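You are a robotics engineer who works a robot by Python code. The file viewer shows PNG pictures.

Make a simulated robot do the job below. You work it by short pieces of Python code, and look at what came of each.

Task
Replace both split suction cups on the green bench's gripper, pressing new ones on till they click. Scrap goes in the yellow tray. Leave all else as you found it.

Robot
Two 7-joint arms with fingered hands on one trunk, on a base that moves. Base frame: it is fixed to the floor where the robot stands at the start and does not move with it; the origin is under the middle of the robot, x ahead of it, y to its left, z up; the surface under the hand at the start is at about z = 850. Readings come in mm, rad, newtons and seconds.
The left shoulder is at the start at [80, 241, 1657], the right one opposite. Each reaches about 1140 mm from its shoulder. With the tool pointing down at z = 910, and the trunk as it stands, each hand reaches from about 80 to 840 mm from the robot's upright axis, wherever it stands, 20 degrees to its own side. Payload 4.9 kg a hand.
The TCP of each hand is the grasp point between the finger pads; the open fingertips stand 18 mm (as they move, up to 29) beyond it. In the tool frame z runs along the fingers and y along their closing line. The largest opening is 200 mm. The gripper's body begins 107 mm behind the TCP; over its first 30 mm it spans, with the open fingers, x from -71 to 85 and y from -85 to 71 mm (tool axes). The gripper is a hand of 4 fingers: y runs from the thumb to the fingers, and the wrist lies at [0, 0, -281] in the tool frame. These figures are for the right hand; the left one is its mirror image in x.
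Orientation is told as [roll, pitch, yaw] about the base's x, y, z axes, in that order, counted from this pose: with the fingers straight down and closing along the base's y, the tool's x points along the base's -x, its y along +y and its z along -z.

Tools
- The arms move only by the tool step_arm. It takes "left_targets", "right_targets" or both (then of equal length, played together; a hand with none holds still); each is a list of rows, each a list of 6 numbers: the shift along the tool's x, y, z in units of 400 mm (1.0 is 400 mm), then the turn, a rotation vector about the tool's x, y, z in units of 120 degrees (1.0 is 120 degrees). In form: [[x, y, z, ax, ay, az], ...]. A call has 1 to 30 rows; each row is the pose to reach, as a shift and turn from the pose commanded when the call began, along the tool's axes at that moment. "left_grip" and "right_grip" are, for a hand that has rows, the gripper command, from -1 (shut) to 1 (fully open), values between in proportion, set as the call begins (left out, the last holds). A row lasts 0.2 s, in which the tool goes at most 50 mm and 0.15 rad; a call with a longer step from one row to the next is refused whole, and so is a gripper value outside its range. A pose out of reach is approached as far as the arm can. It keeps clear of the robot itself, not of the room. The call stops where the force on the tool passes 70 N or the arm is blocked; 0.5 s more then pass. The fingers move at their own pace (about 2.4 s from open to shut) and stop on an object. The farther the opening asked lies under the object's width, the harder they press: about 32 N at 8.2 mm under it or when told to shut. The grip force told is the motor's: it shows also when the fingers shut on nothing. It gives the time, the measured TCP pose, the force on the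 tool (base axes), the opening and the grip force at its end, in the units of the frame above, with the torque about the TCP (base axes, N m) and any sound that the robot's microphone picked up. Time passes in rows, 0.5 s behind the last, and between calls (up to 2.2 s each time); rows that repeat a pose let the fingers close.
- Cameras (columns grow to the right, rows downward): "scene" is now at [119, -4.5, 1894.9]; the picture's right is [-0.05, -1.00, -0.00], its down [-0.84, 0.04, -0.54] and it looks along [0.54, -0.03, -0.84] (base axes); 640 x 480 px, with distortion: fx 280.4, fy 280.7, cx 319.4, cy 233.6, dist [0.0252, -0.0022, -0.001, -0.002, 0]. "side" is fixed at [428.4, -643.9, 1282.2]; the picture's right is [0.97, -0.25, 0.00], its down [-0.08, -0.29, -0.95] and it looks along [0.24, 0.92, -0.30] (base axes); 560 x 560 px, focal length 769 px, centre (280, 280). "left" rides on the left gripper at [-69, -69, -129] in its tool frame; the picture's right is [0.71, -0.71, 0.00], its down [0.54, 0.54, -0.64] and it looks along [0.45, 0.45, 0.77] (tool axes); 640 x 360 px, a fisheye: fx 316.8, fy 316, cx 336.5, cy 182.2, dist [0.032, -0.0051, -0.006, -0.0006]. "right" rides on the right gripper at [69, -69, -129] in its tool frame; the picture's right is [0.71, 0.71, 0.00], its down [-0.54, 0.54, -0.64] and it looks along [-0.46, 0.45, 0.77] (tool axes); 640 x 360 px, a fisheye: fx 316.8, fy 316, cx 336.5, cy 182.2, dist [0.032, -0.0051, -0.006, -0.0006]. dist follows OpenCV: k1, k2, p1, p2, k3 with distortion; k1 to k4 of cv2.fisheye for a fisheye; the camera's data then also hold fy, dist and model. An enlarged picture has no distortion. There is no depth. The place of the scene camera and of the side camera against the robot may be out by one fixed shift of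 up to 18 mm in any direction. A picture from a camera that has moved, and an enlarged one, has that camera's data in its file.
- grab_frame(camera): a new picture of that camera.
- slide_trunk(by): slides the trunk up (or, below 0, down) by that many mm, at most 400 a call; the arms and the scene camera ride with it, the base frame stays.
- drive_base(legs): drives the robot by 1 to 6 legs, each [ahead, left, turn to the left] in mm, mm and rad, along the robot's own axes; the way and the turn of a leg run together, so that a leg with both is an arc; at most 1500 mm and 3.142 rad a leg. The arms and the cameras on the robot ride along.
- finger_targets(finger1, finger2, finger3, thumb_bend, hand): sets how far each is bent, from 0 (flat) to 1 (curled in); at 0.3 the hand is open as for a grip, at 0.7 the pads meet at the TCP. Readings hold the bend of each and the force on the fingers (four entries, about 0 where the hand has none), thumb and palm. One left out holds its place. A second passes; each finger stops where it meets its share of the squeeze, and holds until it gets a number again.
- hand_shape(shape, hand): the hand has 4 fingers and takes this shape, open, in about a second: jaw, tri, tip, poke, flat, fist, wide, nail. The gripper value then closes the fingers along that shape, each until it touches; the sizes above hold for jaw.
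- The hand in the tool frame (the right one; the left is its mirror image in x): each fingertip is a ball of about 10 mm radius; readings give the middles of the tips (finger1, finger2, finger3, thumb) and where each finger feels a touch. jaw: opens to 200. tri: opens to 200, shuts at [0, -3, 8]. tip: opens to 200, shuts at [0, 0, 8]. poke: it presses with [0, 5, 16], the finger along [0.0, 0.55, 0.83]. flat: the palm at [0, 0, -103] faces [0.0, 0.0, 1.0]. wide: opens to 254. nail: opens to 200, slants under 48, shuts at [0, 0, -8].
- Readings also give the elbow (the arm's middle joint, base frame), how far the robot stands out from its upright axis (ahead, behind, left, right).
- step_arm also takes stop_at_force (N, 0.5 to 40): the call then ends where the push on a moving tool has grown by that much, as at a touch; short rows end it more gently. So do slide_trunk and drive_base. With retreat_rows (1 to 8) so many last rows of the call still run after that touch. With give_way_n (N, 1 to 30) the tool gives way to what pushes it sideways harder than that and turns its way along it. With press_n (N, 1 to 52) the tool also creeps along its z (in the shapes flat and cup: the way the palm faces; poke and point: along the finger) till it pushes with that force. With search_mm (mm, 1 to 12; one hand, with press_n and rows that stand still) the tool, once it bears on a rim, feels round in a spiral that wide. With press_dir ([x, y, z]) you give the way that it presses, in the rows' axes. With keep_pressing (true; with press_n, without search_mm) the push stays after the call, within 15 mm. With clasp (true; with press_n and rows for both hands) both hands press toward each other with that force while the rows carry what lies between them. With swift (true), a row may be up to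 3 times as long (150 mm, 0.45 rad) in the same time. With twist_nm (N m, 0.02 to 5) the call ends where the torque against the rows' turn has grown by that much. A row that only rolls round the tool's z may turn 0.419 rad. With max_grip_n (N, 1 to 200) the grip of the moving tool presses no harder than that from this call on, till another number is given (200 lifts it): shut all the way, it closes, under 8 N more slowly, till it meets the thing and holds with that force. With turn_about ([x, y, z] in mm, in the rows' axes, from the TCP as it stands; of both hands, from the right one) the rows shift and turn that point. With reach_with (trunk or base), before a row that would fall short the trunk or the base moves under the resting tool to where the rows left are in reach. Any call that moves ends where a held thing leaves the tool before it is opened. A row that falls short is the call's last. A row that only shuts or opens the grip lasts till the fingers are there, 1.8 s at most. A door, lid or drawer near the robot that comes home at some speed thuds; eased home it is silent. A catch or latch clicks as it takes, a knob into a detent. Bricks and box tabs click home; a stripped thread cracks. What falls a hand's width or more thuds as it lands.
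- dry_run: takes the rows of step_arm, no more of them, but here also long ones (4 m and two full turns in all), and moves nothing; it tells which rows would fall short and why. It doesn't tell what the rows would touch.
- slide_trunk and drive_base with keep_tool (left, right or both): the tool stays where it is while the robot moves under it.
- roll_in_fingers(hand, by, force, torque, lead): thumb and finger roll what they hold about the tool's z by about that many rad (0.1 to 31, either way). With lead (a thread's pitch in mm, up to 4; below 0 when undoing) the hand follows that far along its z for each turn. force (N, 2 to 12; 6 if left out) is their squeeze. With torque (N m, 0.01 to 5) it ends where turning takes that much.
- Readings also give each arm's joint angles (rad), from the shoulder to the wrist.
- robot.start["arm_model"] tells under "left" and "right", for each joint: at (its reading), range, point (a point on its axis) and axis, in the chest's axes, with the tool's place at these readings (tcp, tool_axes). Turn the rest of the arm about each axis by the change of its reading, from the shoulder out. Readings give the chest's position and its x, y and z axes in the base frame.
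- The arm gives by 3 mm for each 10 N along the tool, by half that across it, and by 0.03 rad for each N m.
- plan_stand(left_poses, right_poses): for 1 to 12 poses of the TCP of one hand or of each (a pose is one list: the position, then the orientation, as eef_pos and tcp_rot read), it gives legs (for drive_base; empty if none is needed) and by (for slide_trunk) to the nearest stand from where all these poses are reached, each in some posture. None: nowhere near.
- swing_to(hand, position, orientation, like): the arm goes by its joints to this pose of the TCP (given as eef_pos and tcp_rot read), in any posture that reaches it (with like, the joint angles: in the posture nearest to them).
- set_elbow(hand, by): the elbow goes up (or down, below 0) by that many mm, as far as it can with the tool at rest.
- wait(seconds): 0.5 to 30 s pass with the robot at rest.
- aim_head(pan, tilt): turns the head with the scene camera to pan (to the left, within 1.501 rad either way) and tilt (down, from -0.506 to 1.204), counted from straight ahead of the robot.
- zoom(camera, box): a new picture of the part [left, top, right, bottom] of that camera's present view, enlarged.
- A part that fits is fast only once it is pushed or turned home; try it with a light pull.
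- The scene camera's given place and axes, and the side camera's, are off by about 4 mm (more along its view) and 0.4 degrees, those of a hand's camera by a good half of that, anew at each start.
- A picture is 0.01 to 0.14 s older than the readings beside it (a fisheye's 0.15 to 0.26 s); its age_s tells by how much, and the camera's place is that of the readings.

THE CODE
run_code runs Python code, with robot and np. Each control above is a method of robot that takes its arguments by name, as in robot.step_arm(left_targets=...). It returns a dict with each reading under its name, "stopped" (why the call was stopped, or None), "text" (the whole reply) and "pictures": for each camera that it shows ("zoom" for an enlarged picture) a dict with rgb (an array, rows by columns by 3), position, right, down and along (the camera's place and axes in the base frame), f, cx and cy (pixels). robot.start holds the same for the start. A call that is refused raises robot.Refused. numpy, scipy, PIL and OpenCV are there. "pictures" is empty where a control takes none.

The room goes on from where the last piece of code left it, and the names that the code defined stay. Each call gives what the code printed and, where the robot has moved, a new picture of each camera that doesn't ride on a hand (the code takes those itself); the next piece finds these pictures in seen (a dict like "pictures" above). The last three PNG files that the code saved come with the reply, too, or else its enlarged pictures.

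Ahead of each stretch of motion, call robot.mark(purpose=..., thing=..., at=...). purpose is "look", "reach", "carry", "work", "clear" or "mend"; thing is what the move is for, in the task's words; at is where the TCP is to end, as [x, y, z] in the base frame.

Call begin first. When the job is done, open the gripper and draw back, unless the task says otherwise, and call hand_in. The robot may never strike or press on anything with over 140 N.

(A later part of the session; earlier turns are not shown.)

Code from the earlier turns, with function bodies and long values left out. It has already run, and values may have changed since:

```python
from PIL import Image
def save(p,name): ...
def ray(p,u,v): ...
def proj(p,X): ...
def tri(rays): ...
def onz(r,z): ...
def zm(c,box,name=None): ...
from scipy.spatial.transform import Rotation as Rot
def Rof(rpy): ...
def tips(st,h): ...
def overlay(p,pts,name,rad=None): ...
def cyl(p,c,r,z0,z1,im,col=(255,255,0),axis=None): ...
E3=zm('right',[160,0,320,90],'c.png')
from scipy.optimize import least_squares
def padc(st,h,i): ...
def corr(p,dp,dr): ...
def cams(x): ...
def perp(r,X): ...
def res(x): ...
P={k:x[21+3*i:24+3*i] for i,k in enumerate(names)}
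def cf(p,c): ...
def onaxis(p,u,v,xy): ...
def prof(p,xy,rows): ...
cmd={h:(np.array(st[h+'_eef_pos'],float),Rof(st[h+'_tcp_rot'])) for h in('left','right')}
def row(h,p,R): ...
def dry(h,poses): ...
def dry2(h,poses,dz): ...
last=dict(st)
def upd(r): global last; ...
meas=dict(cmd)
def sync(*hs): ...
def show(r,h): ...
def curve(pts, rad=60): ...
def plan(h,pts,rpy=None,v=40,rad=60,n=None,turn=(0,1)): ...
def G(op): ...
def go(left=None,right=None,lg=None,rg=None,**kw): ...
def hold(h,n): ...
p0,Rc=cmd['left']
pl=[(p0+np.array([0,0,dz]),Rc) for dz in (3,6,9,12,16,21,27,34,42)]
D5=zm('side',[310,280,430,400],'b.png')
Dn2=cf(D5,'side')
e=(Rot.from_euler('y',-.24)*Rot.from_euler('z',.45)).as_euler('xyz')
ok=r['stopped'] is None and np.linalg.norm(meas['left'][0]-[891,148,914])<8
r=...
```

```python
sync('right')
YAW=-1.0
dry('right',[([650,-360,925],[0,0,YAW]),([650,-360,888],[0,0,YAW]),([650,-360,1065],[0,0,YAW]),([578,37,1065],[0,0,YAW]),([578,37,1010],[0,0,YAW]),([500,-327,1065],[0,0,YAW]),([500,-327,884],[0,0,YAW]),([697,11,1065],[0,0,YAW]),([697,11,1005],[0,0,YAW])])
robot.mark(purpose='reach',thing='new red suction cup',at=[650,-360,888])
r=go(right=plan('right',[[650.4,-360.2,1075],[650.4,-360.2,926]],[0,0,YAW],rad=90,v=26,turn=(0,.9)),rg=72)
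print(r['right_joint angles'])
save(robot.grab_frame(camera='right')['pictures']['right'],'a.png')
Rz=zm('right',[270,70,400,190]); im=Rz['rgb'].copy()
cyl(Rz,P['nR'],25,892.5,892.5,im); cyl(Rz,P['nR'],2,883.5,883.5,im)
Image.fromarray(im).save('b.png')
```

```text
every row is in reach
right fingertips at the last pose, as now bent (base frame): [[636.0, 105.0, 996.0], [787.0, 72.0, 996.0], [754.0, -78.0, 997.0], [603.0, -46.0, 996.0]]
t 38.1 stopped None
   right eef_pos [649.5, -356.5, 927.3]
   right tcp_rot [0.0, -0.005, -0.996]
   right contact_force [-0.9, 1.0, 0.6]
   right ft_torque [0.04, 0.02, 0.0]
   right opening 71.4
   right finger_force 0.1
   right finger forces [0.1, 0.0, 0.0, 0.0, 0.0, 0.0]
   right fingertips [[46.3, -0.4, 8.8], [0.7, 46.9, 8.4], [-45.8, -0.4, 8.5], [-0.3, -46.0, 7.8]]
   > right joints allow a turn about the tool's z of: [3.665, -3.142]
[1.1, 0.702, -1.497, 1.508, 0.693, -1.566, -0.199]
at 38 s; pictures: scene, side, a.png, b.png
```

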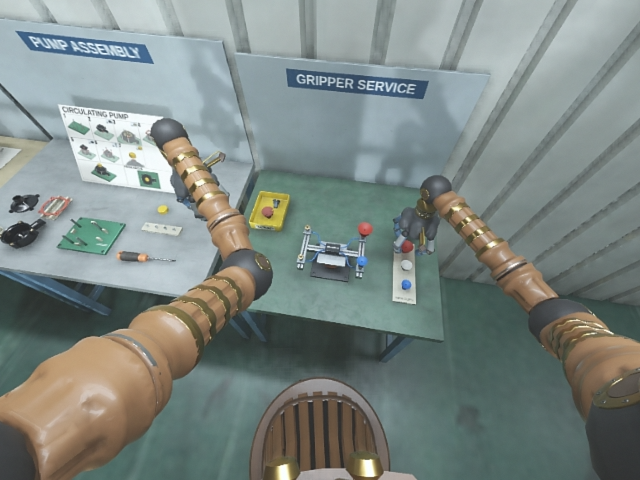

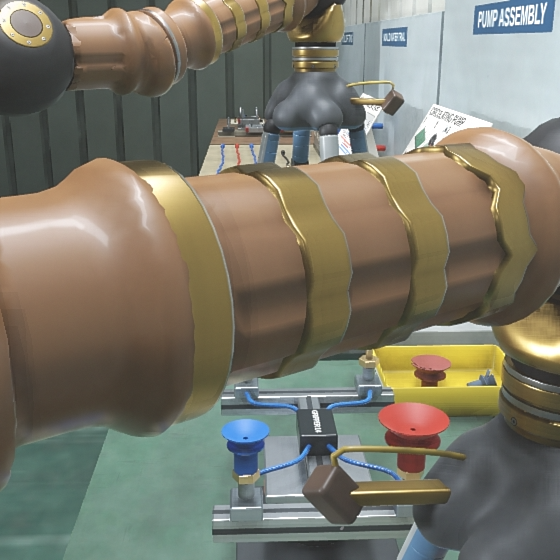

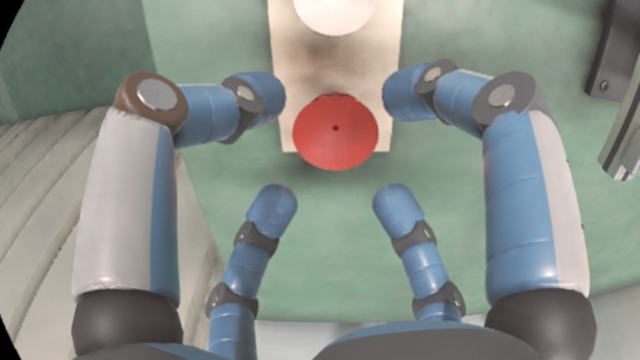

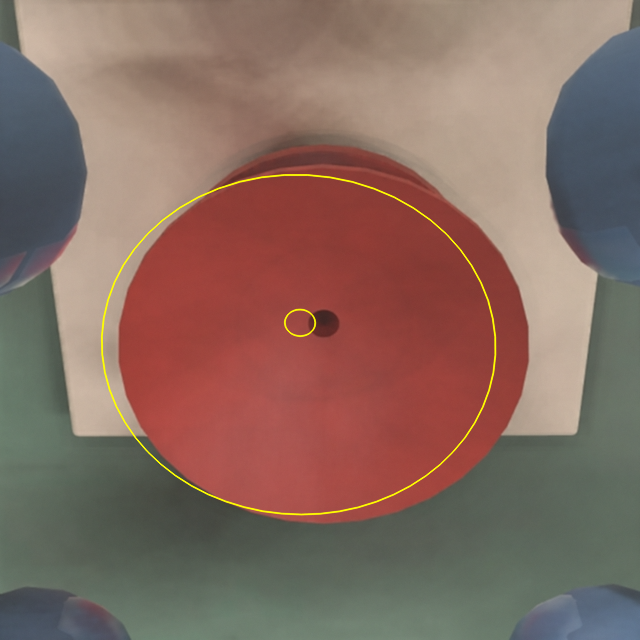

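```python
for nm,a,b in [('hole',(337.5,148.5),(324,323.5)),('c1',(217,101),(73,435)),('c2',(365,289),(579,435))]:
    print(nm,tri([ray(E3,*a),ray(Rz,*b)]),tri([ray(cf(E3,'right'),*a),ray(Rz,*b)]))
def fitcircle(p,pts,r,x0):
    rs=[ray(p,*q) for q in pts]
    f=lambda x:[np.linalg.norm(onz(q,x[2])[:2]-x[:2])-r for q in rs]
    s=least_squares(f,x0); return s.x,np.abs(s.fun).max()
print(fitcircle(Rz,[(119,345),(528.5,345),(324,164),(324,522),(180,222),(468,221)][:4],25,[650,-358,895]))
for z in (883.5,886,888,890): print(onz(ray(Rz,324,323.5),z))
Sn=zm('scene',[380,225,440,305],'a.png')
print(proj(cf(Sn,'scene'),[650,-357,886]))
overlay(cf(Sn,'scene'),tips(last,'right'),'a.png',10)
Rf=zm('right',[200,30,480,270]); overlay(Rf,tips(last,'right'),'c.png',10)
```

```text
hole (array([ 653.1, -359.4,  880.6]), [1.9, 1.9]) (array([ 649.6, -358.1,  886.6]), [1.4, 1.4])
c1 (array([ 682.7, -408. ,  849.2]), [0.7, 0.7]) (array([ 678.3, -405.4,  856.2]), [0.6, 0.6])
c2 (array([ 694.3, -326.4,  859.2]), [1.8, 1.8]) (array([ 691.2, -326. ,  863.1]), [1.1, 1.1])
(array([ 646.8, -356.1,  899.7]), np.float64(0.1725254167901369))
[ 651.2 -357.1  883.5]
[ 649.8 -356.8  886. ]
[ 648.7 -356.5  888. ]
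[ 647.5 -356.2  890. ]
[293.9 132.4]
at 38 s; pictures: a.png, c.png
```

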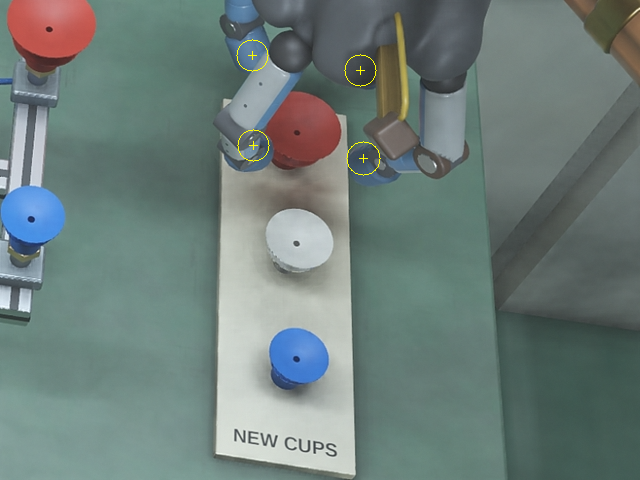

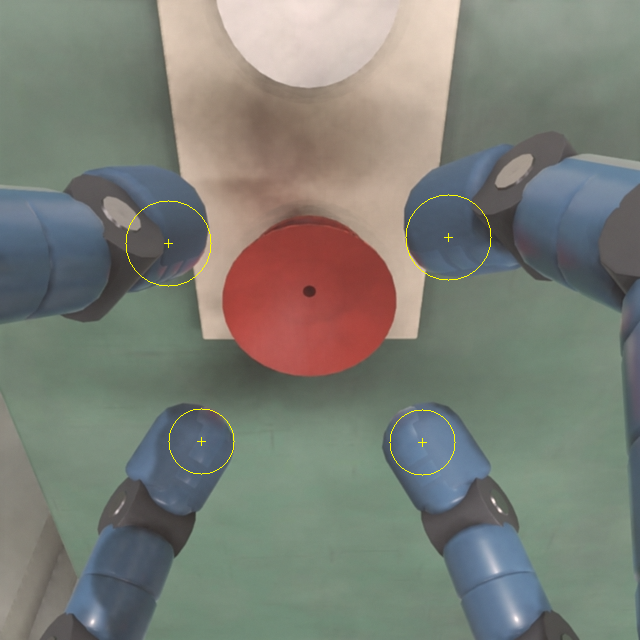

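```python
sync('right')
r=go(right=plan('right',[[650,-356.8,889.5]],[0,0,YAW],v=20),rg=62)
print(meas['right'][0])
if np.linalg.norm(meas['right'][0][:2]-[650,-356.8])<2.5:
    r=go(right=hold('right',7),rg=0)
    print(r.get('right_touch'))
save(robot.grab_frame(camera='right')['pictures']['right'],'a.png')
Rz2=zm('right',[270,90,400,210],'b.png')
Sn=zm('scene',[380,225,440,305],'c.png')
```

```text
t 39.4 stopped None
   right eef_pos [650.0, -359.9, 888.0]
   right tcp_rot [-0.004, 0.001, -1.001]
   right contact_force [-0.7, 0.3, 0.1]
   right ft_torque [0.02, -0.01, -0.01]
   right opening 61.1
   right finger_force 0.0
   right finger forces [0.0, 0.1, 0.0, 0.1, 0.0, 0.0]
   right fingertips [[40.8, 0.0, 8.4], [0.7, 41.4, 7.2], [-42.5, -0.5, 8.1], [-0.4, -40.1, 8.7]]
   > right joints allow a turn about the tool's z of: [3.665, -3.142]
[ 650.  -359.9  888. ]
at 39 s; pictures: scene, side, a.png, b.png, c.png
```

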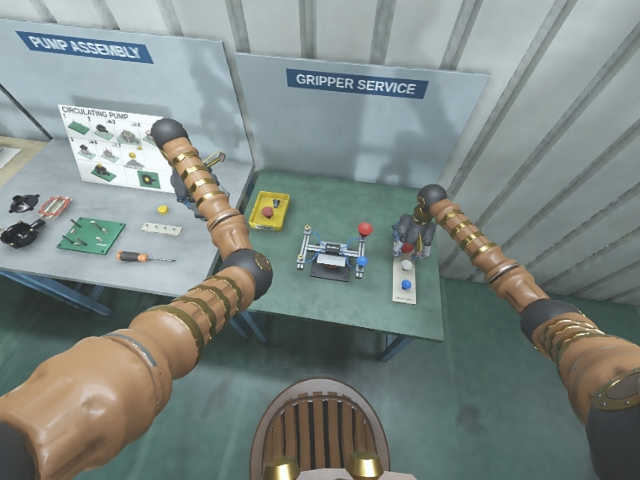

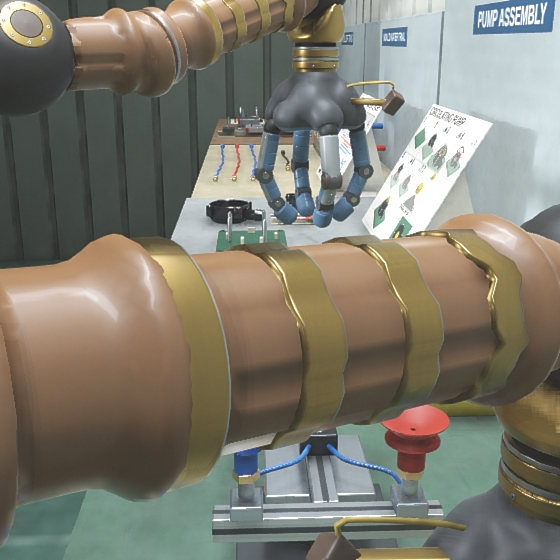

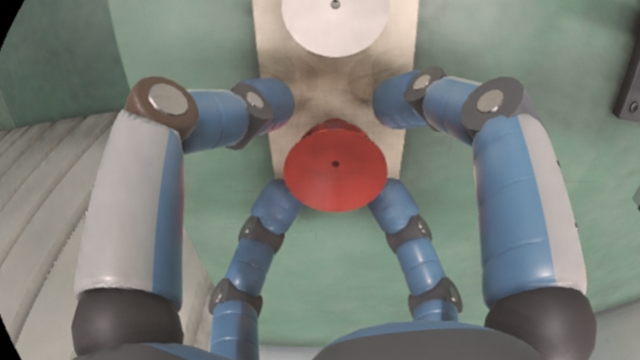

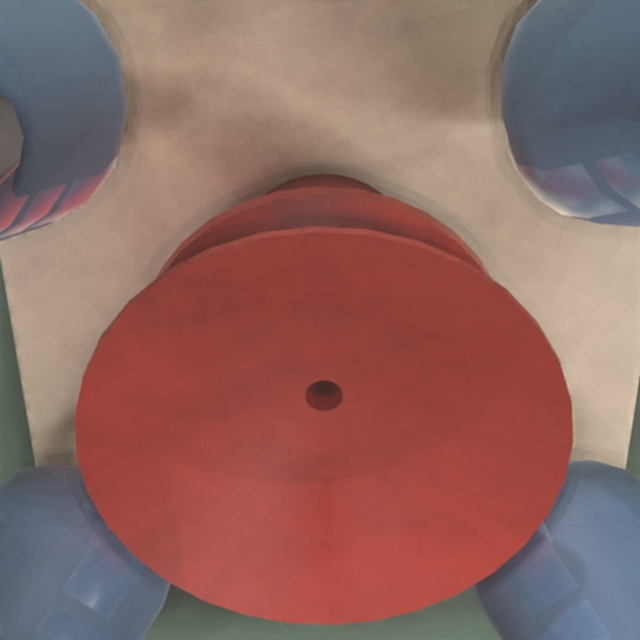

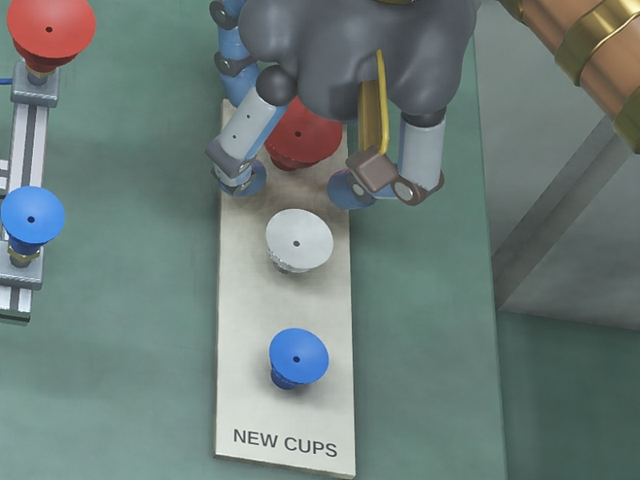

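```python
c,e_=fitcircle(Rz2,[(76,430),(572,430),(324,227),(324,624)],25.2,[650,-358,895])
print(c,e_,'rel',c-meas['right'][0])
d=c-meas['right'][0]
if np.linalg.norm(d[:2])<3.5:
    r=go(right=hold('right',7),rg=0)
    print(r.get('right_touch'))
    save(robot.grab_frame(camera='right')['pictures']['right'],'a.png')
    Rz3=zm('right',[270,90,400,210],'b.png')
```

```text
[ 646.8 -359.4  898.3] 0.2251208028585019 rel [-3.2  0.5 10.3]
t 41.7 stopped None
   right eef_pos [649.6, -359.9, 888.2]
   right tcp_rot [-0.004, 0.001, -1.001]
   right contact_force [-1.9, -1.4, -0.8]
   right ft_torque [-0.02, 0.03, -0.01]
   right opening 31.7
   right finger_force 28.0
   right finger forces [23.6, 26.0, 22.3, 0.0, 27.4, 0.0]
   right fingertips [[26.8, 0.0, 8.2], [0.3, 29.2, 7.7], [-24.4, -0.1, 6.9], [0.3, -23.9, 8.4]]
   > right joints allow a turn about the tool's z of: [3.665, -3.142]
[[21.1, 1.0, 8.3], [0.4, 21.6, 7.5], [-17.3, 0.8, 7.3], [0.7, -16.8, 7.9]]
at 42 s; pictures: scene, side, a.png, b.png
```

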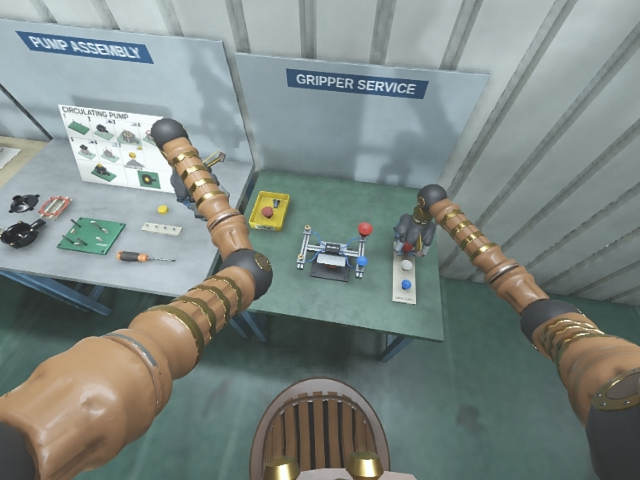

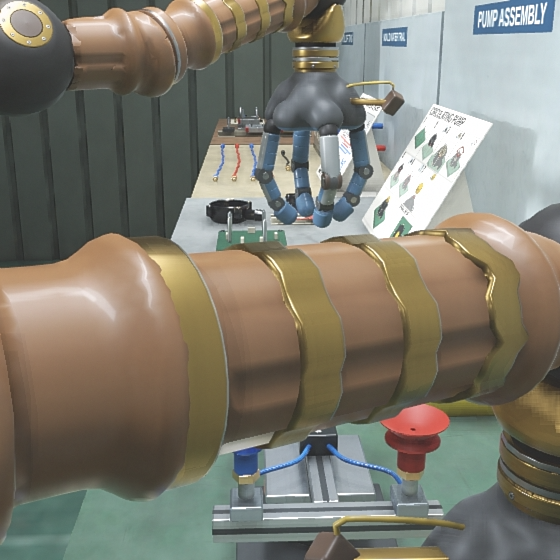

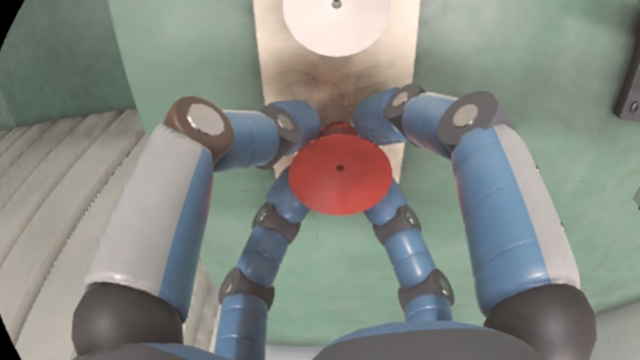

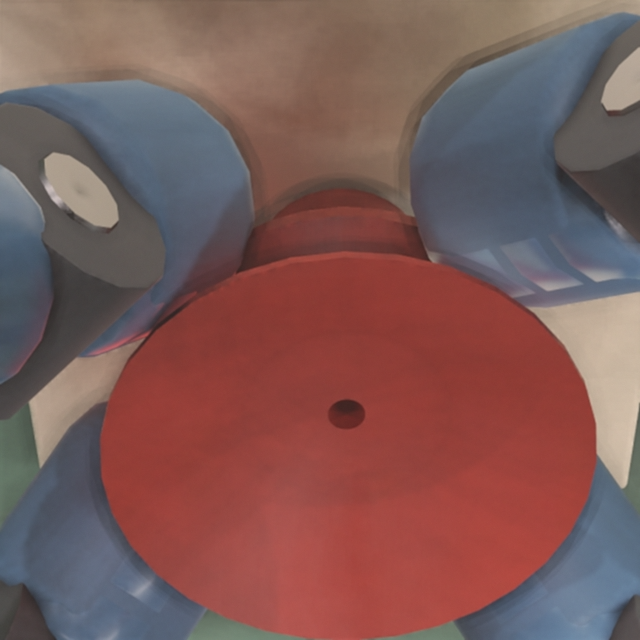

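```python
robot.mark(purpose='carry',thing='new red suction cup',at=[577.5,34,1052])
p0=cmd['right'][0]
r=go(right=plan('right',[[p0[0],p0[1],1085],[577.5,34,1075],[577.5,34,1052]],[0,0,YAW],rad=110,v=36))
print(r['right_joint angles'],r.get('right_touch'))
save(robot.grab_frame(camera='right')['pictures']['right'],'a.png')
Rz4=zm('right',[290,70,390,170],'b.png')
D6=zm('side',[195,275,300,385],'c.png')
```

```text
t 46.3 stopped None
   right eef_pos [577.2, 33.7, 1049.5]
   right tcp_rot [0.001, 0.007, -1.003]
   right contact_force [-0.6, 0.1, 0.1]
   right ft_torque [-0.02, 0.0, -0.02]
   right opening 31.9
   right finger_force 32.5
   right finger forces [29.3, 32.5, 26.0, 0.0, 29.9, 0.0]
   right fingertips [[28.1, -0.1, 7.7], [0.3, 29.2, 7.7], [-24.9, 0.1, 6.3], [0.0, -22.7, 8.7]]
   > right joints allow a turn about the tool's z of: [2.618, -3.84]
[0.435, 0.852, -1.504, 1.754, 0.867, -1.735, 0.665] [[21.2, 1.6, 6.4], [1.7, 23.6, 7.6], [-18.3, 0.5, 7.8], [0.5, -16.7, 8.2]]
at 46 s; pictures: scene, side, a.png, b.png, c.png
```

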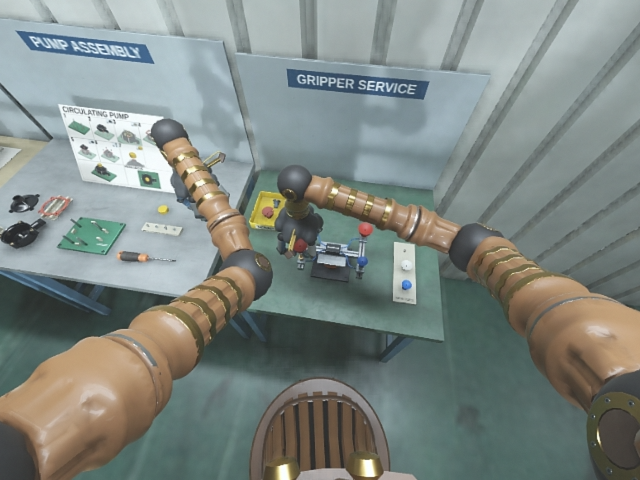

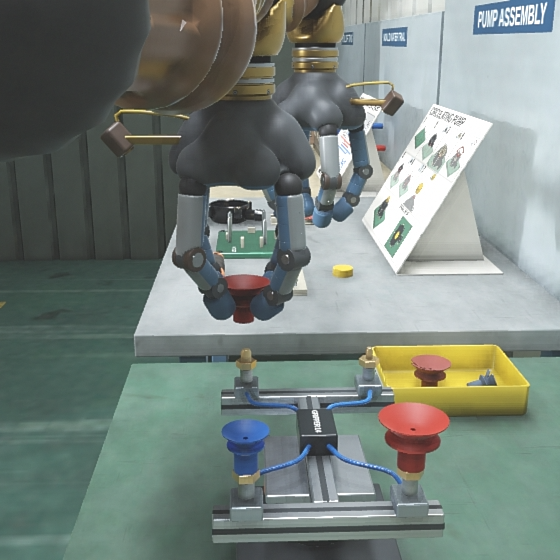

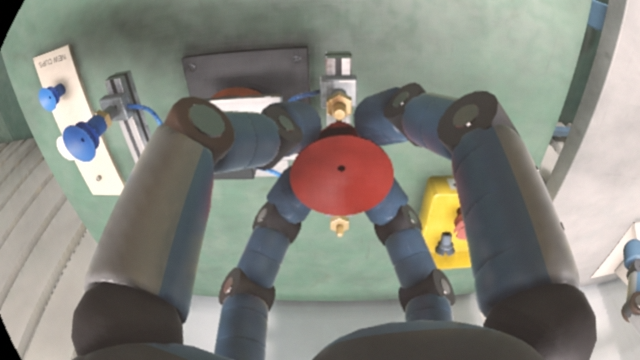

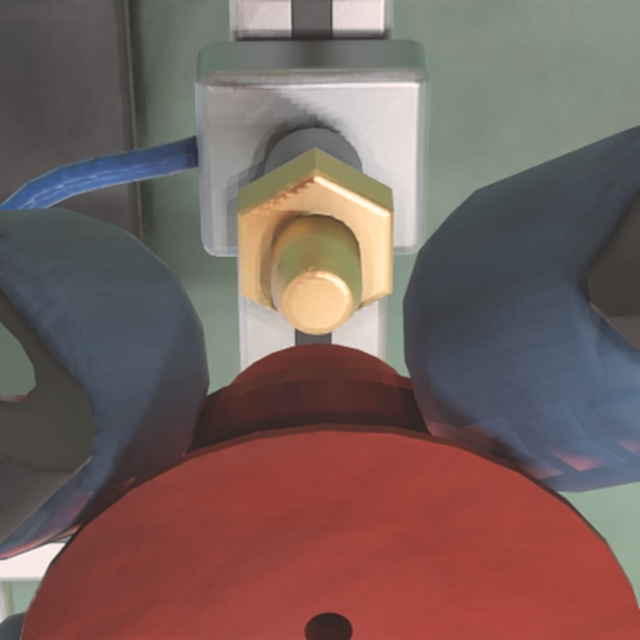

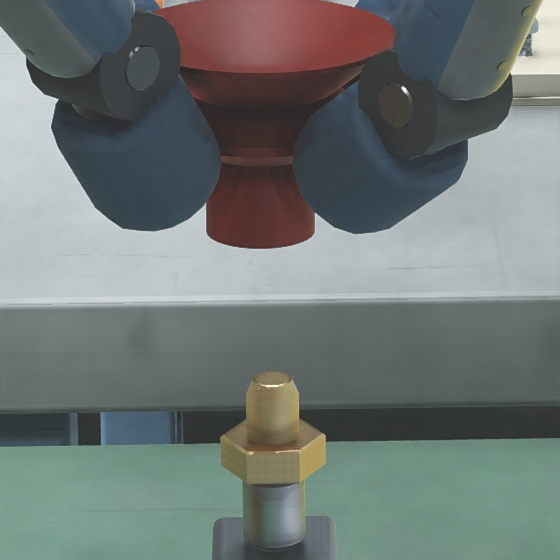

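```python
def fitc_z(p,pts,r,z,x0):
    rs=[onz(ray(p,*q),z)[:2] for q in pts]
    s=least_squares(lambda x:[np.linalg.norm(q-x)-r for q in rs],x0); return s.x,np.abs(s.fun).max()
Dc=cf(D6,'side')
nt_s=onaxis(Dc,272.5,379,P['oR']); cb_s=onaxis(Dc,260.5,232,P['oR'])
print('side: nipple',nt_s,'cup bottom',cb_s)
dz=cb_s[2]-nt_s[2]
for zc in (0,1.5):
    nt_h=onz(ray(Rz4,317,303),nt_s[2]+zc)
    cb_h,e_=fitc_z(Rz4,[(321,344),(232,385),(408,383),(270,356),(372,356)],10.1,cb_s[2]+zc,[578,37])
    print('hand: nipple',nt_h,'cup bottom',cb_h,e_,'diff',nt_h[:2]-cb_h, 'hole',onz(ray(Rz4,329,628),cb_s[2]+zc+30))
Rz5=zm('right',[280,110,400,230],'a.png')
print(meas['right'][0],cmd['right'][0])
```

```text
side: nipple [578.4  36.9 989.7] cup bottom [ 576.5   37.3 1019.7]
hand: nipple [579.8  35.3 989.7] cup bottom [578.5  35.5] 0.11325841013848326 diff [ 1.3 -0.3] hole [ 579.3   35.8 1049.7]
hand: nipple [579.1  35.4 991.2] cup bottom [577.7  35.7] 0.08360396378393631 diff [ 1.3 -0.3] hole [ 578.2   36.  1051.2]
[ 577.2   33.7 1049.5] [ 577.5   34.  1052. ]
at 46 s; pictures: a.png
```

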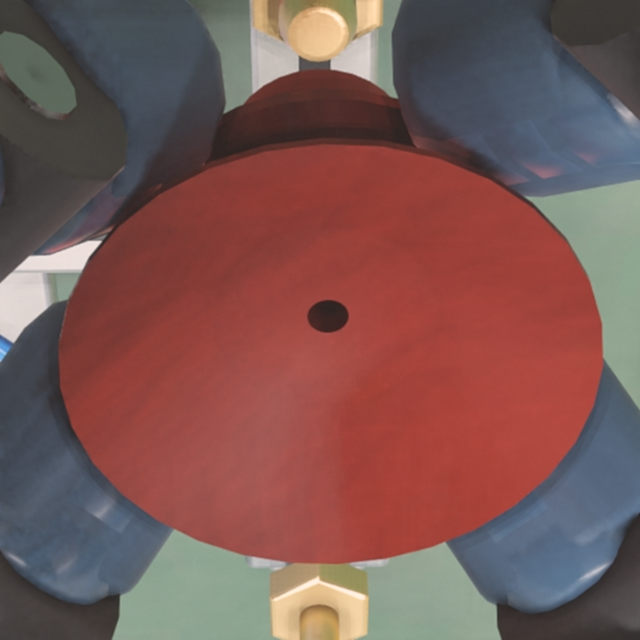

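```python
p0=cmd['right'][0]
robot.mark(purpose='carry',thing='new red suction cup',at=[579,33.6,1024])
r=go(right=plan('right',[p0+[1.7,-0.4,-27.5]],v=14))
Rz4=zm('right',[290,70,390,170],'b.png')
D6=zm('side',[195,290,300,400],'c.png')
```

```text
t 47.5 stopped None
   right eef_pos [579.6, 33.2, 1023.5]
   right tcp_rot [-0.001, 0.007, -1.003]
   right contact_force [-0.8, -0.4, -0.7]
   right ft_torque [-0.03, 0.02, 0.0]
   right opening 31.9
   right finger_force 32.4
   right finger forces [30.4, 33.7, 26.0, 0.0, 29.7, 0.1]
   right fingertips [[28.1, -0.1, 7.7], [0.3, 29.2, 7.7], [-24.9, 0.1, 6.3], [0.0, -22.7, 8.7]]
   > right joints allow a turn about the tool's z of: [2.793, -3.84]
at 48 s; pictures: scene, side, b.png, c.png
```

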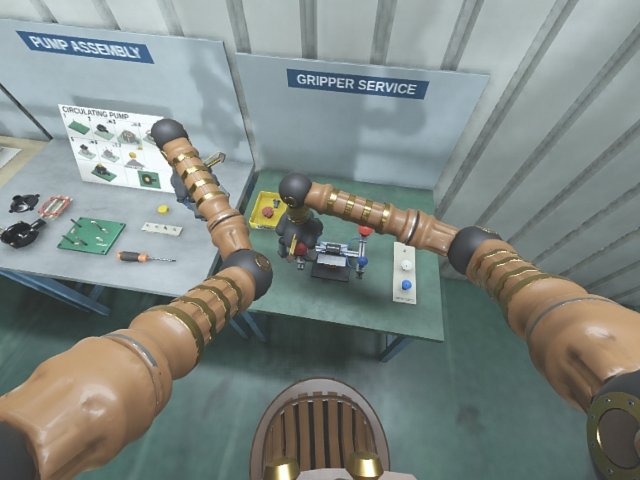

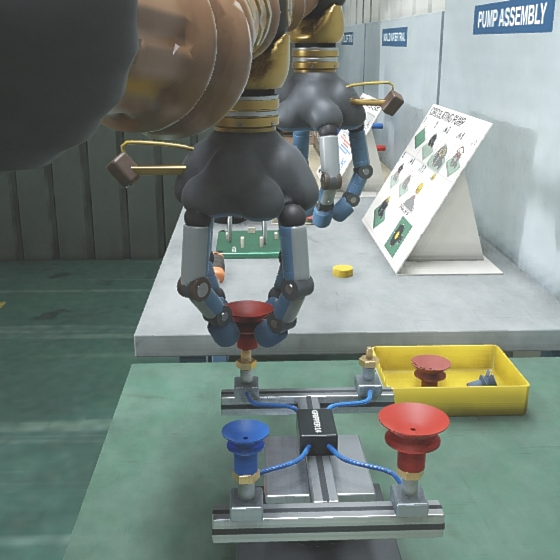

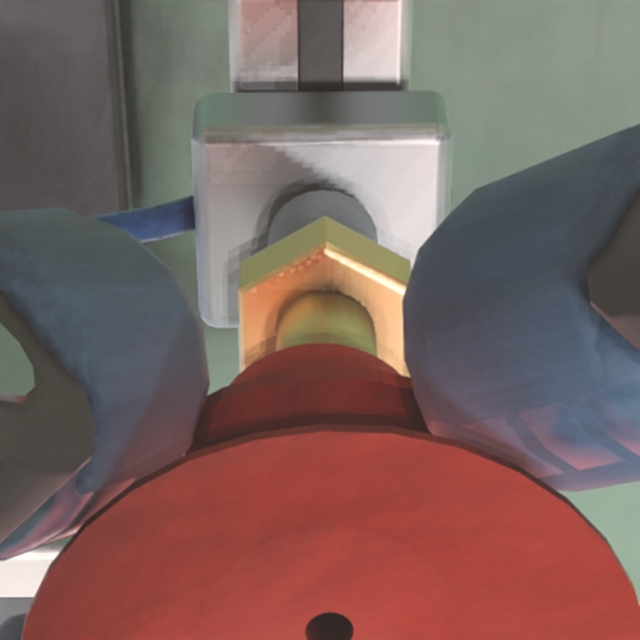

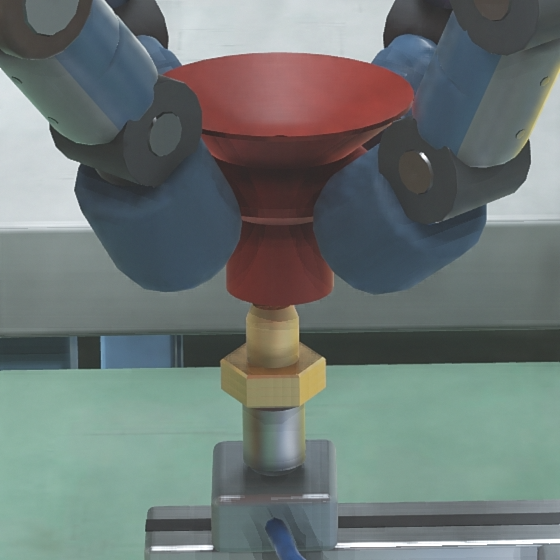

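```python
p0,Rc=cmd['right']
robot.mark(purpose='work',thing='new red suction cup',at=[578,34,1009])
pl=[(p0+np.array([-1.2,0.7,dz]),Rc) for dz in (-1,-3,-6,-9,-12,-15)]
r=go(right=pl,stop_at_force=10)
Rz4=zm('right',[290,70,390,170],'b.png')
D6=zm('side',[195,290,300,400],'c.png')
```

```text
t 49.0 stopped None
   right eef_pos [577.7, 34.1, 1009.1]
   right tcp_rot [-0.001, 0.007, -1.004]
   right contact_force [-1.2, 0.5, 1.6]
   right ft_torque [0.03, 0.04, 0.02]
   right opening 31.9
   right finger_force 32.7
   right finger forces [31.2, 33.7, 26.1, 0.0, 29.6, 0.0]
   right fingertips [[27.5, 0.3, 6.9], [0.3, 29.2, 7.7], [-24.9, 0.1, 6.3], [0.0, -22.7, 8.7]]
   > right joints allow a turn about the tool's z of: [2.793, -3.84]
at 49 s; pictures: scene, side, b.png, c.png
```

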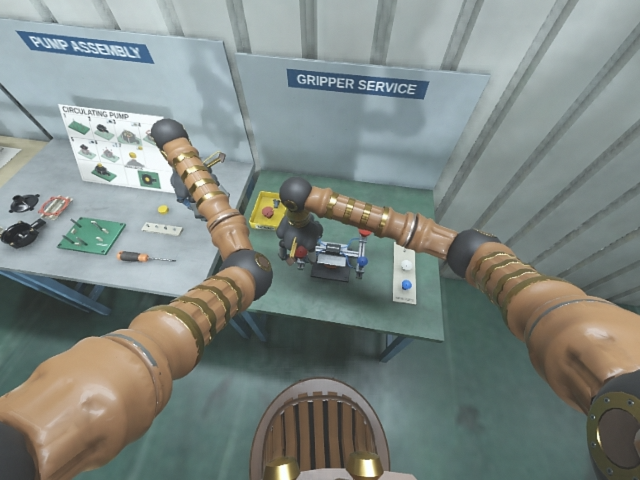

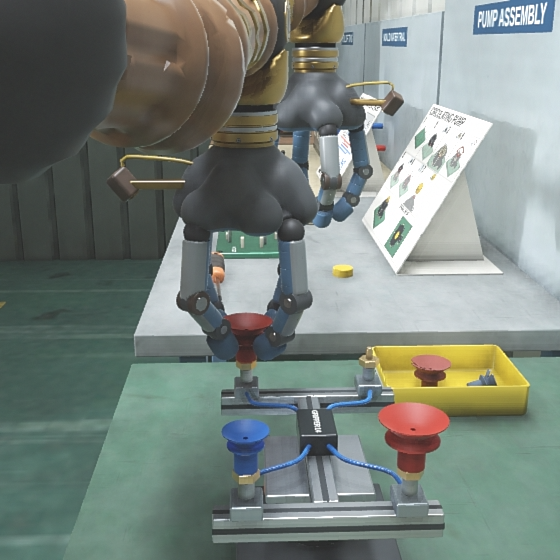

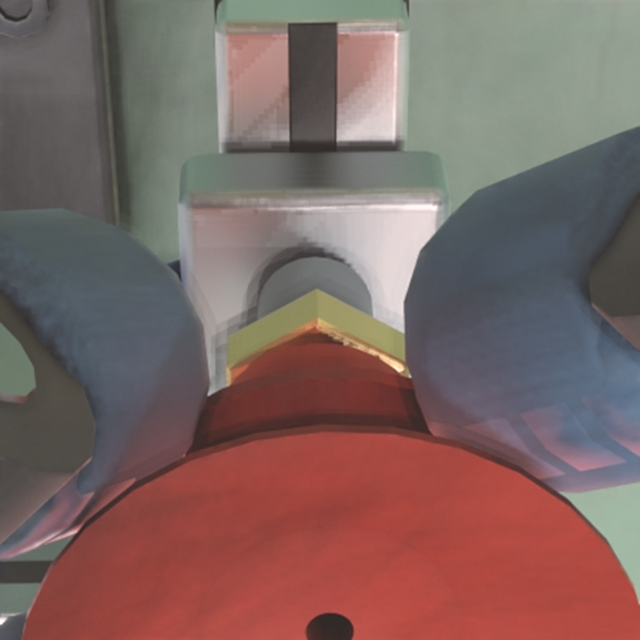

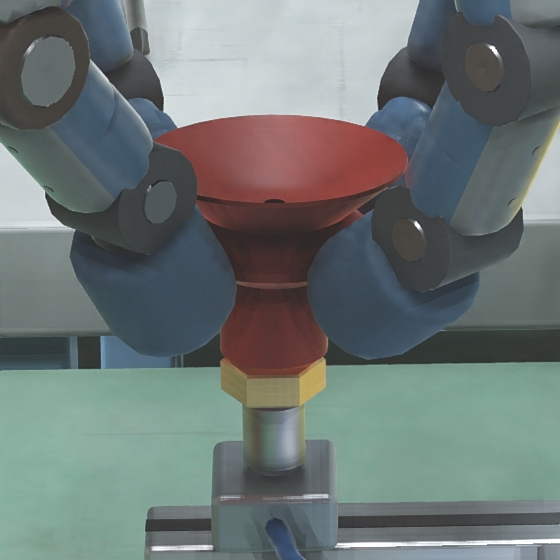

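```python
pre=cmd['right']
r=go(right=hold('right',6),press_n=25)
print(r['text'][-900:])
Rz4=zm('right',[290,70,390,170],'b.png')
D6=zm('side',[195,290,300,400],'c.png')
```

```text
t 50.4 stopped None
   right eef_pos [578.2, 33.4, 1007.3]
   right tcp_rot [0.007, 0.009, -1.0]
   right contact_force [-3.3, 0.2, 24.1]
   right ft_torque [0.16, -0.02, 0.06]
   right opening 32.7
   right finger_force 32.5
   right finger forces [34.5, 34.1, 31.3, 0.0, 35.9, 0.0]
   right fingertips [[27.5, 0.3, 6.9], [0.3, 28.4, 7.4], [-24.0, -0.3, 6.3], [0.0, -22.7, 8.7]]
   > right joints allow a turn about the tool's z of: [2.793, -3.84]
   > heard: snap
ntact_force: [-3.3, 0.2, 24.1]
right_mean force: [-2.63, -0.16, 19.52]
right_ft_torque: [0.16, -0.02, 0.06]
right_opening: 32.7
right_finger_force: 32.5
right_shape: jaw
right_bend: [0.63, 0.63, 0.65, 0.64]
right_finger forces: [34.5, 34.1, 31.3, 0.0, 35.9, 0.0]
right_fingertips: [[27.5, 0.3, 6.9], [0.3, 28.4, 7.4], [-24.0, -0.3, 6.3], [0.0, -22.7, 8.7]]
right_touch: [[21.8, 1.3, 6.3], [0.7, 22.3, 6.8], [-17.4, 0.5, 6.5], [0.6, -16.6, 6.9]]
right_joint angles: [0.442, 0.82, -1.545, 1.682, 0.826, -1.653, 0.625]
right_elbow: [394.1, -343.6, 1277.4]
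right joints allow a turn about the tool's z of: [2.793, -3.84]
trunk travel left (down, up): [-600.0, 240.0]
robot x, y, heading: [0.0, 0.6, 0.003]
stands out: [832.0, 300.0, 424.0, 422.0]
chest position: [3.6, -0.9, 1582.7]
chest axes: [[1.0, 0.0, -0.0028], [0.0, 1.0, -0.0001], [0.0028, 0.0001, 1.0]]
head pan, tilt: [-0.049, 0.991]
heard: snap
at 50 s; pictures: scene, side, b.png, c.png
```

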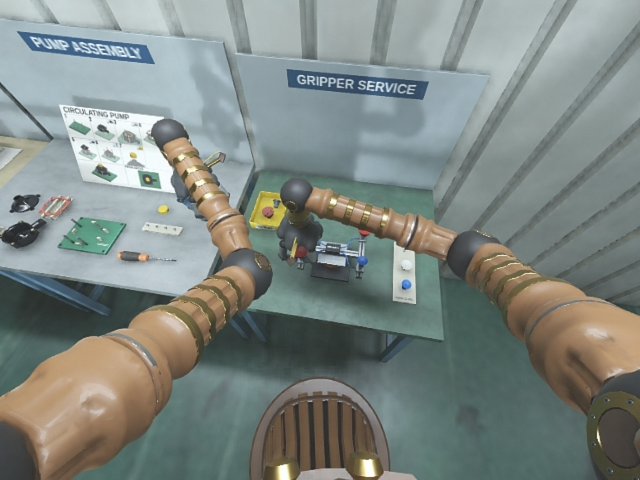

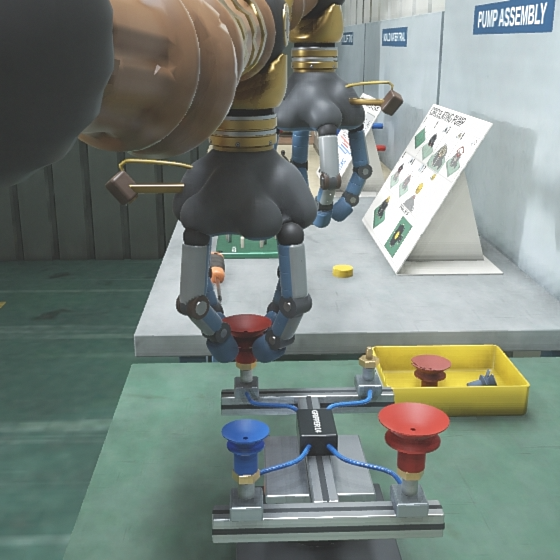

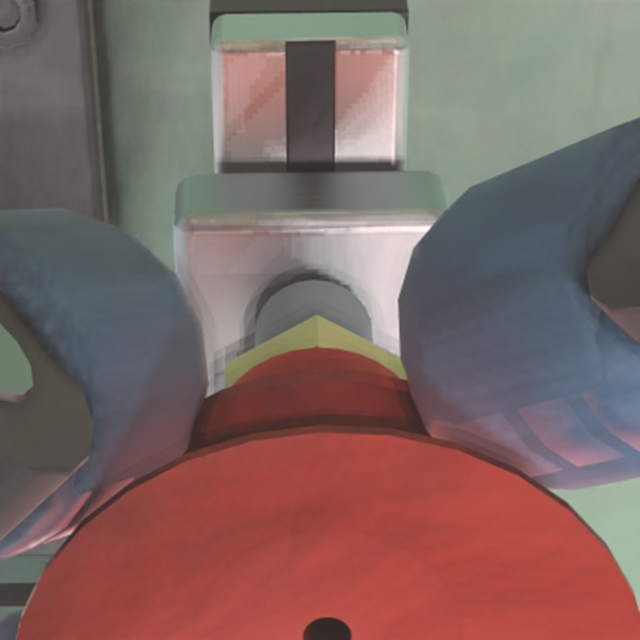

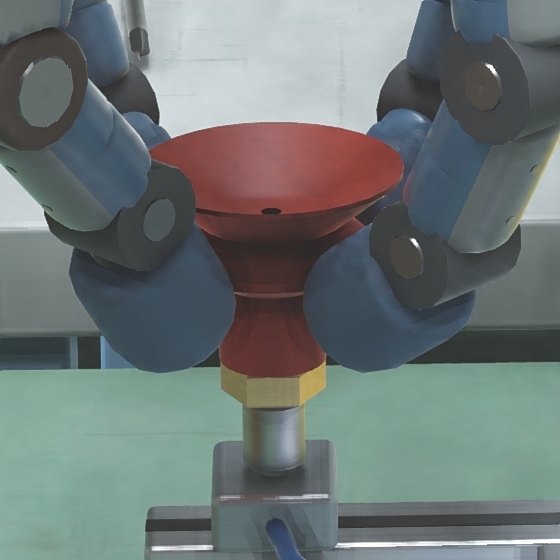

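```python
robot.mark(purpose='work',thing='new red suction cup (light pull)',at=[578,34,1009])
r=go(right=hold('right',5),press_n=5,press_dir=[0,0,-1])
print(r.get('right_mean force'))
D6=zm('side',[195,290,300,400],'c.png')
```

```text
t 51.9 stopped None
   right eef_pos [578.5, 33.3, 1015.5]
   right tcp_rot [0.001, 0.007, -1.004]
   right contact_force [-0.2, 2.5, -1.2]
   right ft_torque [0.05, 0.03, 0.01]
   right opening 32.6
   right finger_force 31.8
   right finger forces [31.1, 33.4, 29.4, 0.1, 32.6, 0.0]
   right fingertips [[27.5, 0.3, 6.9], [0.0, 27.6, 8.8], [-24.5, -0.4, 7.1], [0.0, -22.7, 8.7]]
   > right joints allow a turn about the tool's z of: [2.793, -3.84]
   > heard: pop
[-1.39, 1.19, 2.83]
at 52 s; pictures: scene, side, c.png
```

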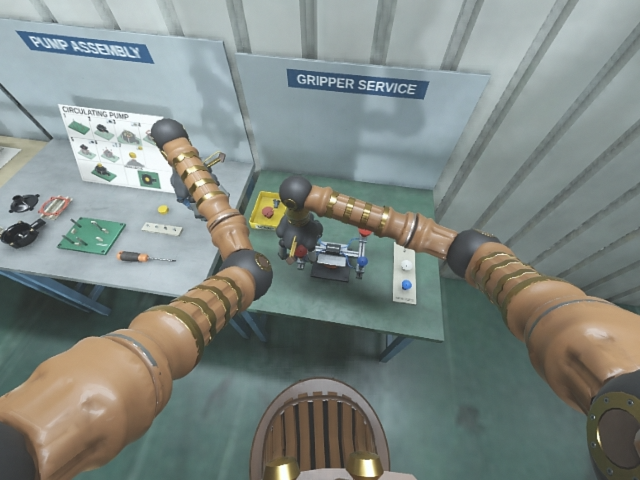

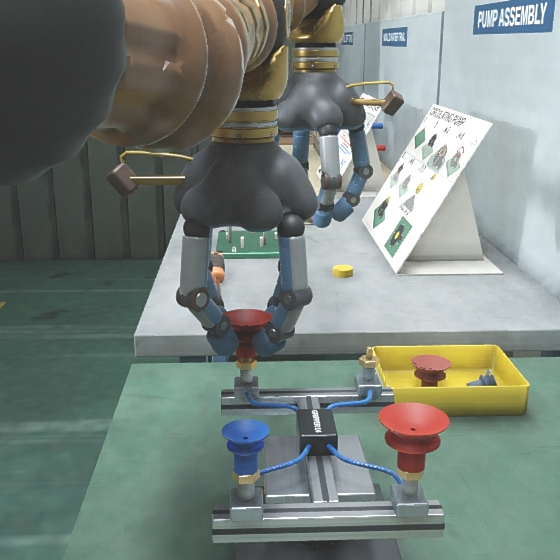

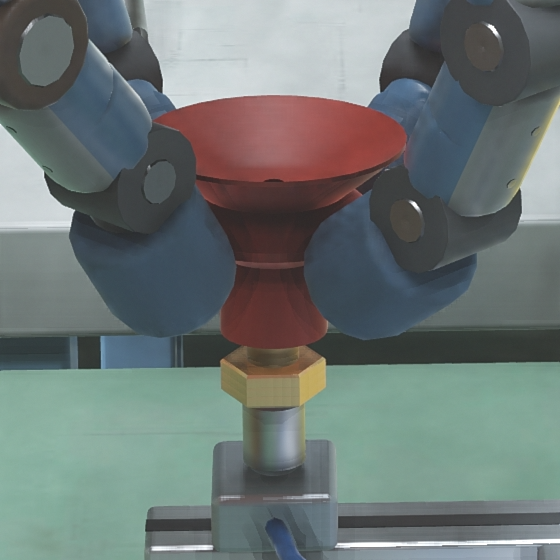

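```python
robot.mark(purpose='mend',thing='new red suction cup',at=[578,34,1007])
p0,Rc=cmd['right']
pl=[(p0+np.array([0,0.2,dz]),Rc) for dz in (5,9,9,5,0,-4)]
r=go(right=pl)
zm('side',[195,290,300,400],'a.png')
r=go(right=hold('right',7),press_n=30)
print(r.get('right_mean force'))
D6=zm('side',[195,290,300,400],'c.png')
```

```text
t 53.3 stopped None
   right eef_pos [577.4, 33.0, 1011.3]
   right tcp_rot [0.001, 0.007, -1.004]
   right contact_force [0.2, 2.2, 2.2]
   right ft_torque [0.07, 0.02, -0.01]
   right opening 32.5
   right finger_force 31.9
   right finger forces [31.9, 33.9, 28.7, 0.0, 32.6, 0.0]
   right fingertips [[27.5, 0.3, 6.9], [0.8, 28.1, 7.8], [-24.5, -0.4, 7.1], [0.0, -22.7, 8.7]]
   > right joints allow a turn about the tool's z of: [2.793, -3.84]
t 54.9 stopped None
   right eef_pos [579.2, 32.5, 1007.3]
   right tcp_rot [0.01, 0.011, -1.002]
   right contact_force [-3.9, -0.2, 29.6]
   right ft_torque [0.13, -0.02, 0.01]
   right opening 32.6
   right finger_force 32.1
   right finger forces [35.1, 33.4, 32.4, 0.0, 33.9, 0.0]
   right fingertips [[27.5, 0.3, 6.9], [-0.5, 28.8, 7.2], [-23.9, -0.9, 5.4], [0.0, -22.7, 8.7]]
   > right joints allow a turn about the tool's z of: [2.793, -3.84]
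   > heard: snap
[-3.18, 1.29, 21.8]
at 55 s; pictures: scene, side, a.png, c.png
```

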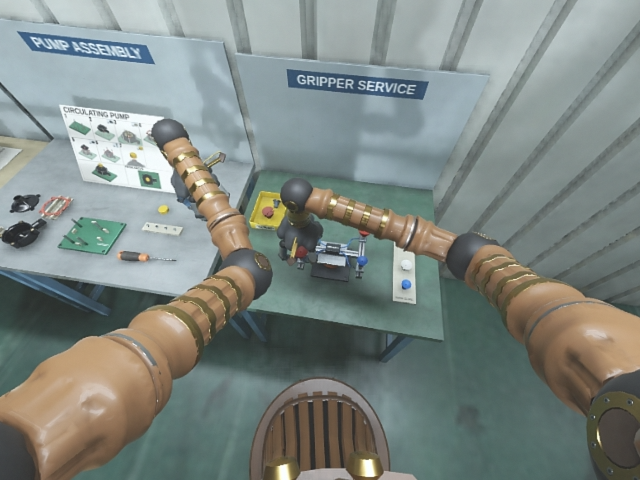

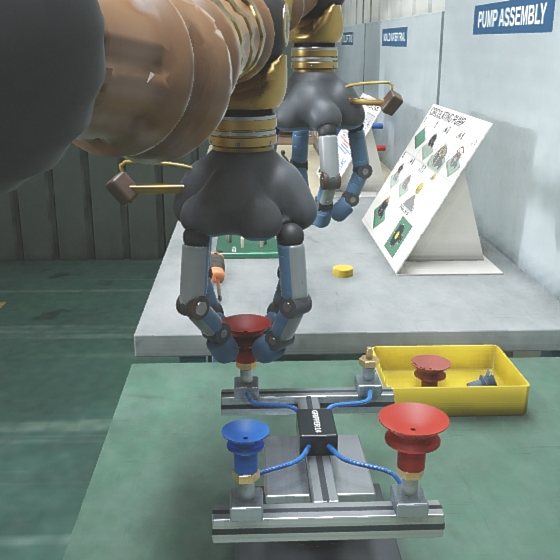

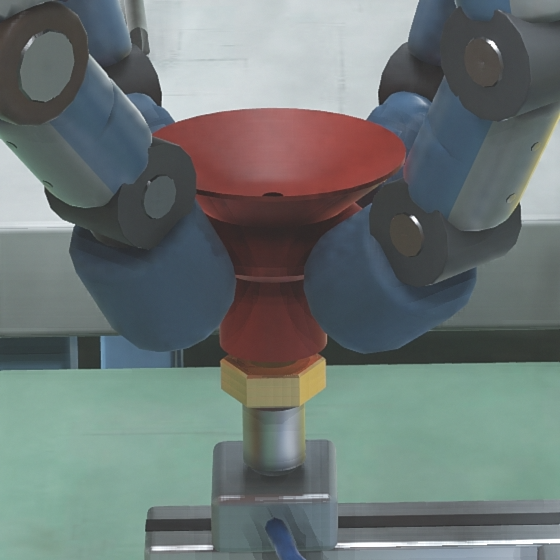

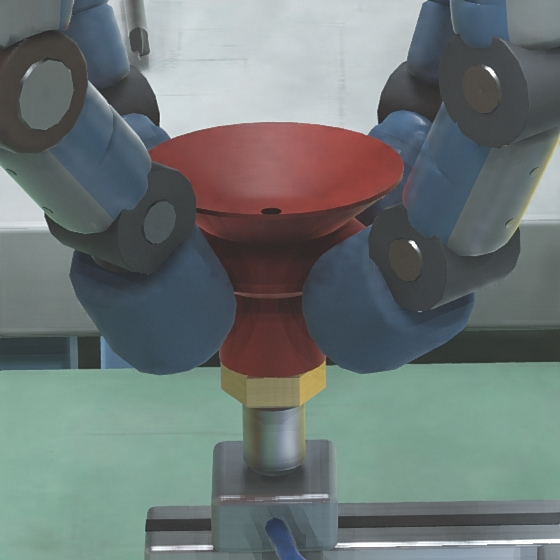

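```python
robot.mark(purpose='work',thing='new red suction cup (light pull)',at=[578,33,1010])
def up(dz,n=2,rep=2):
    p0,Rc=cmd['right']
    pl=[(p0+np.array([0,0,dz*(i+1)/n]),Rc) for i in range(n)]
    r=go(right=pl+[pl[-1]]*rep)
    print('mean',r.get('right_mean force')); return r
r=up(1.5,1,0)
D6=zm('side',[195,290,300,400],'c.png')
```

```text
t 55.4 stopped None
   right eef_pos [579.3, 32.6, 1007.6]
   right tcp_rot [0.008, 0.011, -1.002]
   right contact_force [-5.0, 1.4, 23.9]
   right ft_torque [0.16, 0.02, -0.01]
   right opening 32.6
   right finger_force 32.0
   right finger forces [35.5, 32.8, 31.6, 0.0, 35.0, 0.0]
   right fingertips [[27.5, -1.1, 7.4], [-0.5, 28.8, 7.2], [-23.9, -0.9, 5.4], [0.0, -22.7, 8.7]]
   > right joints allow a turn about the tool's z of: [2.793, -3.84]
mean None
at 55 s; pictures: scene, side, c.png
```

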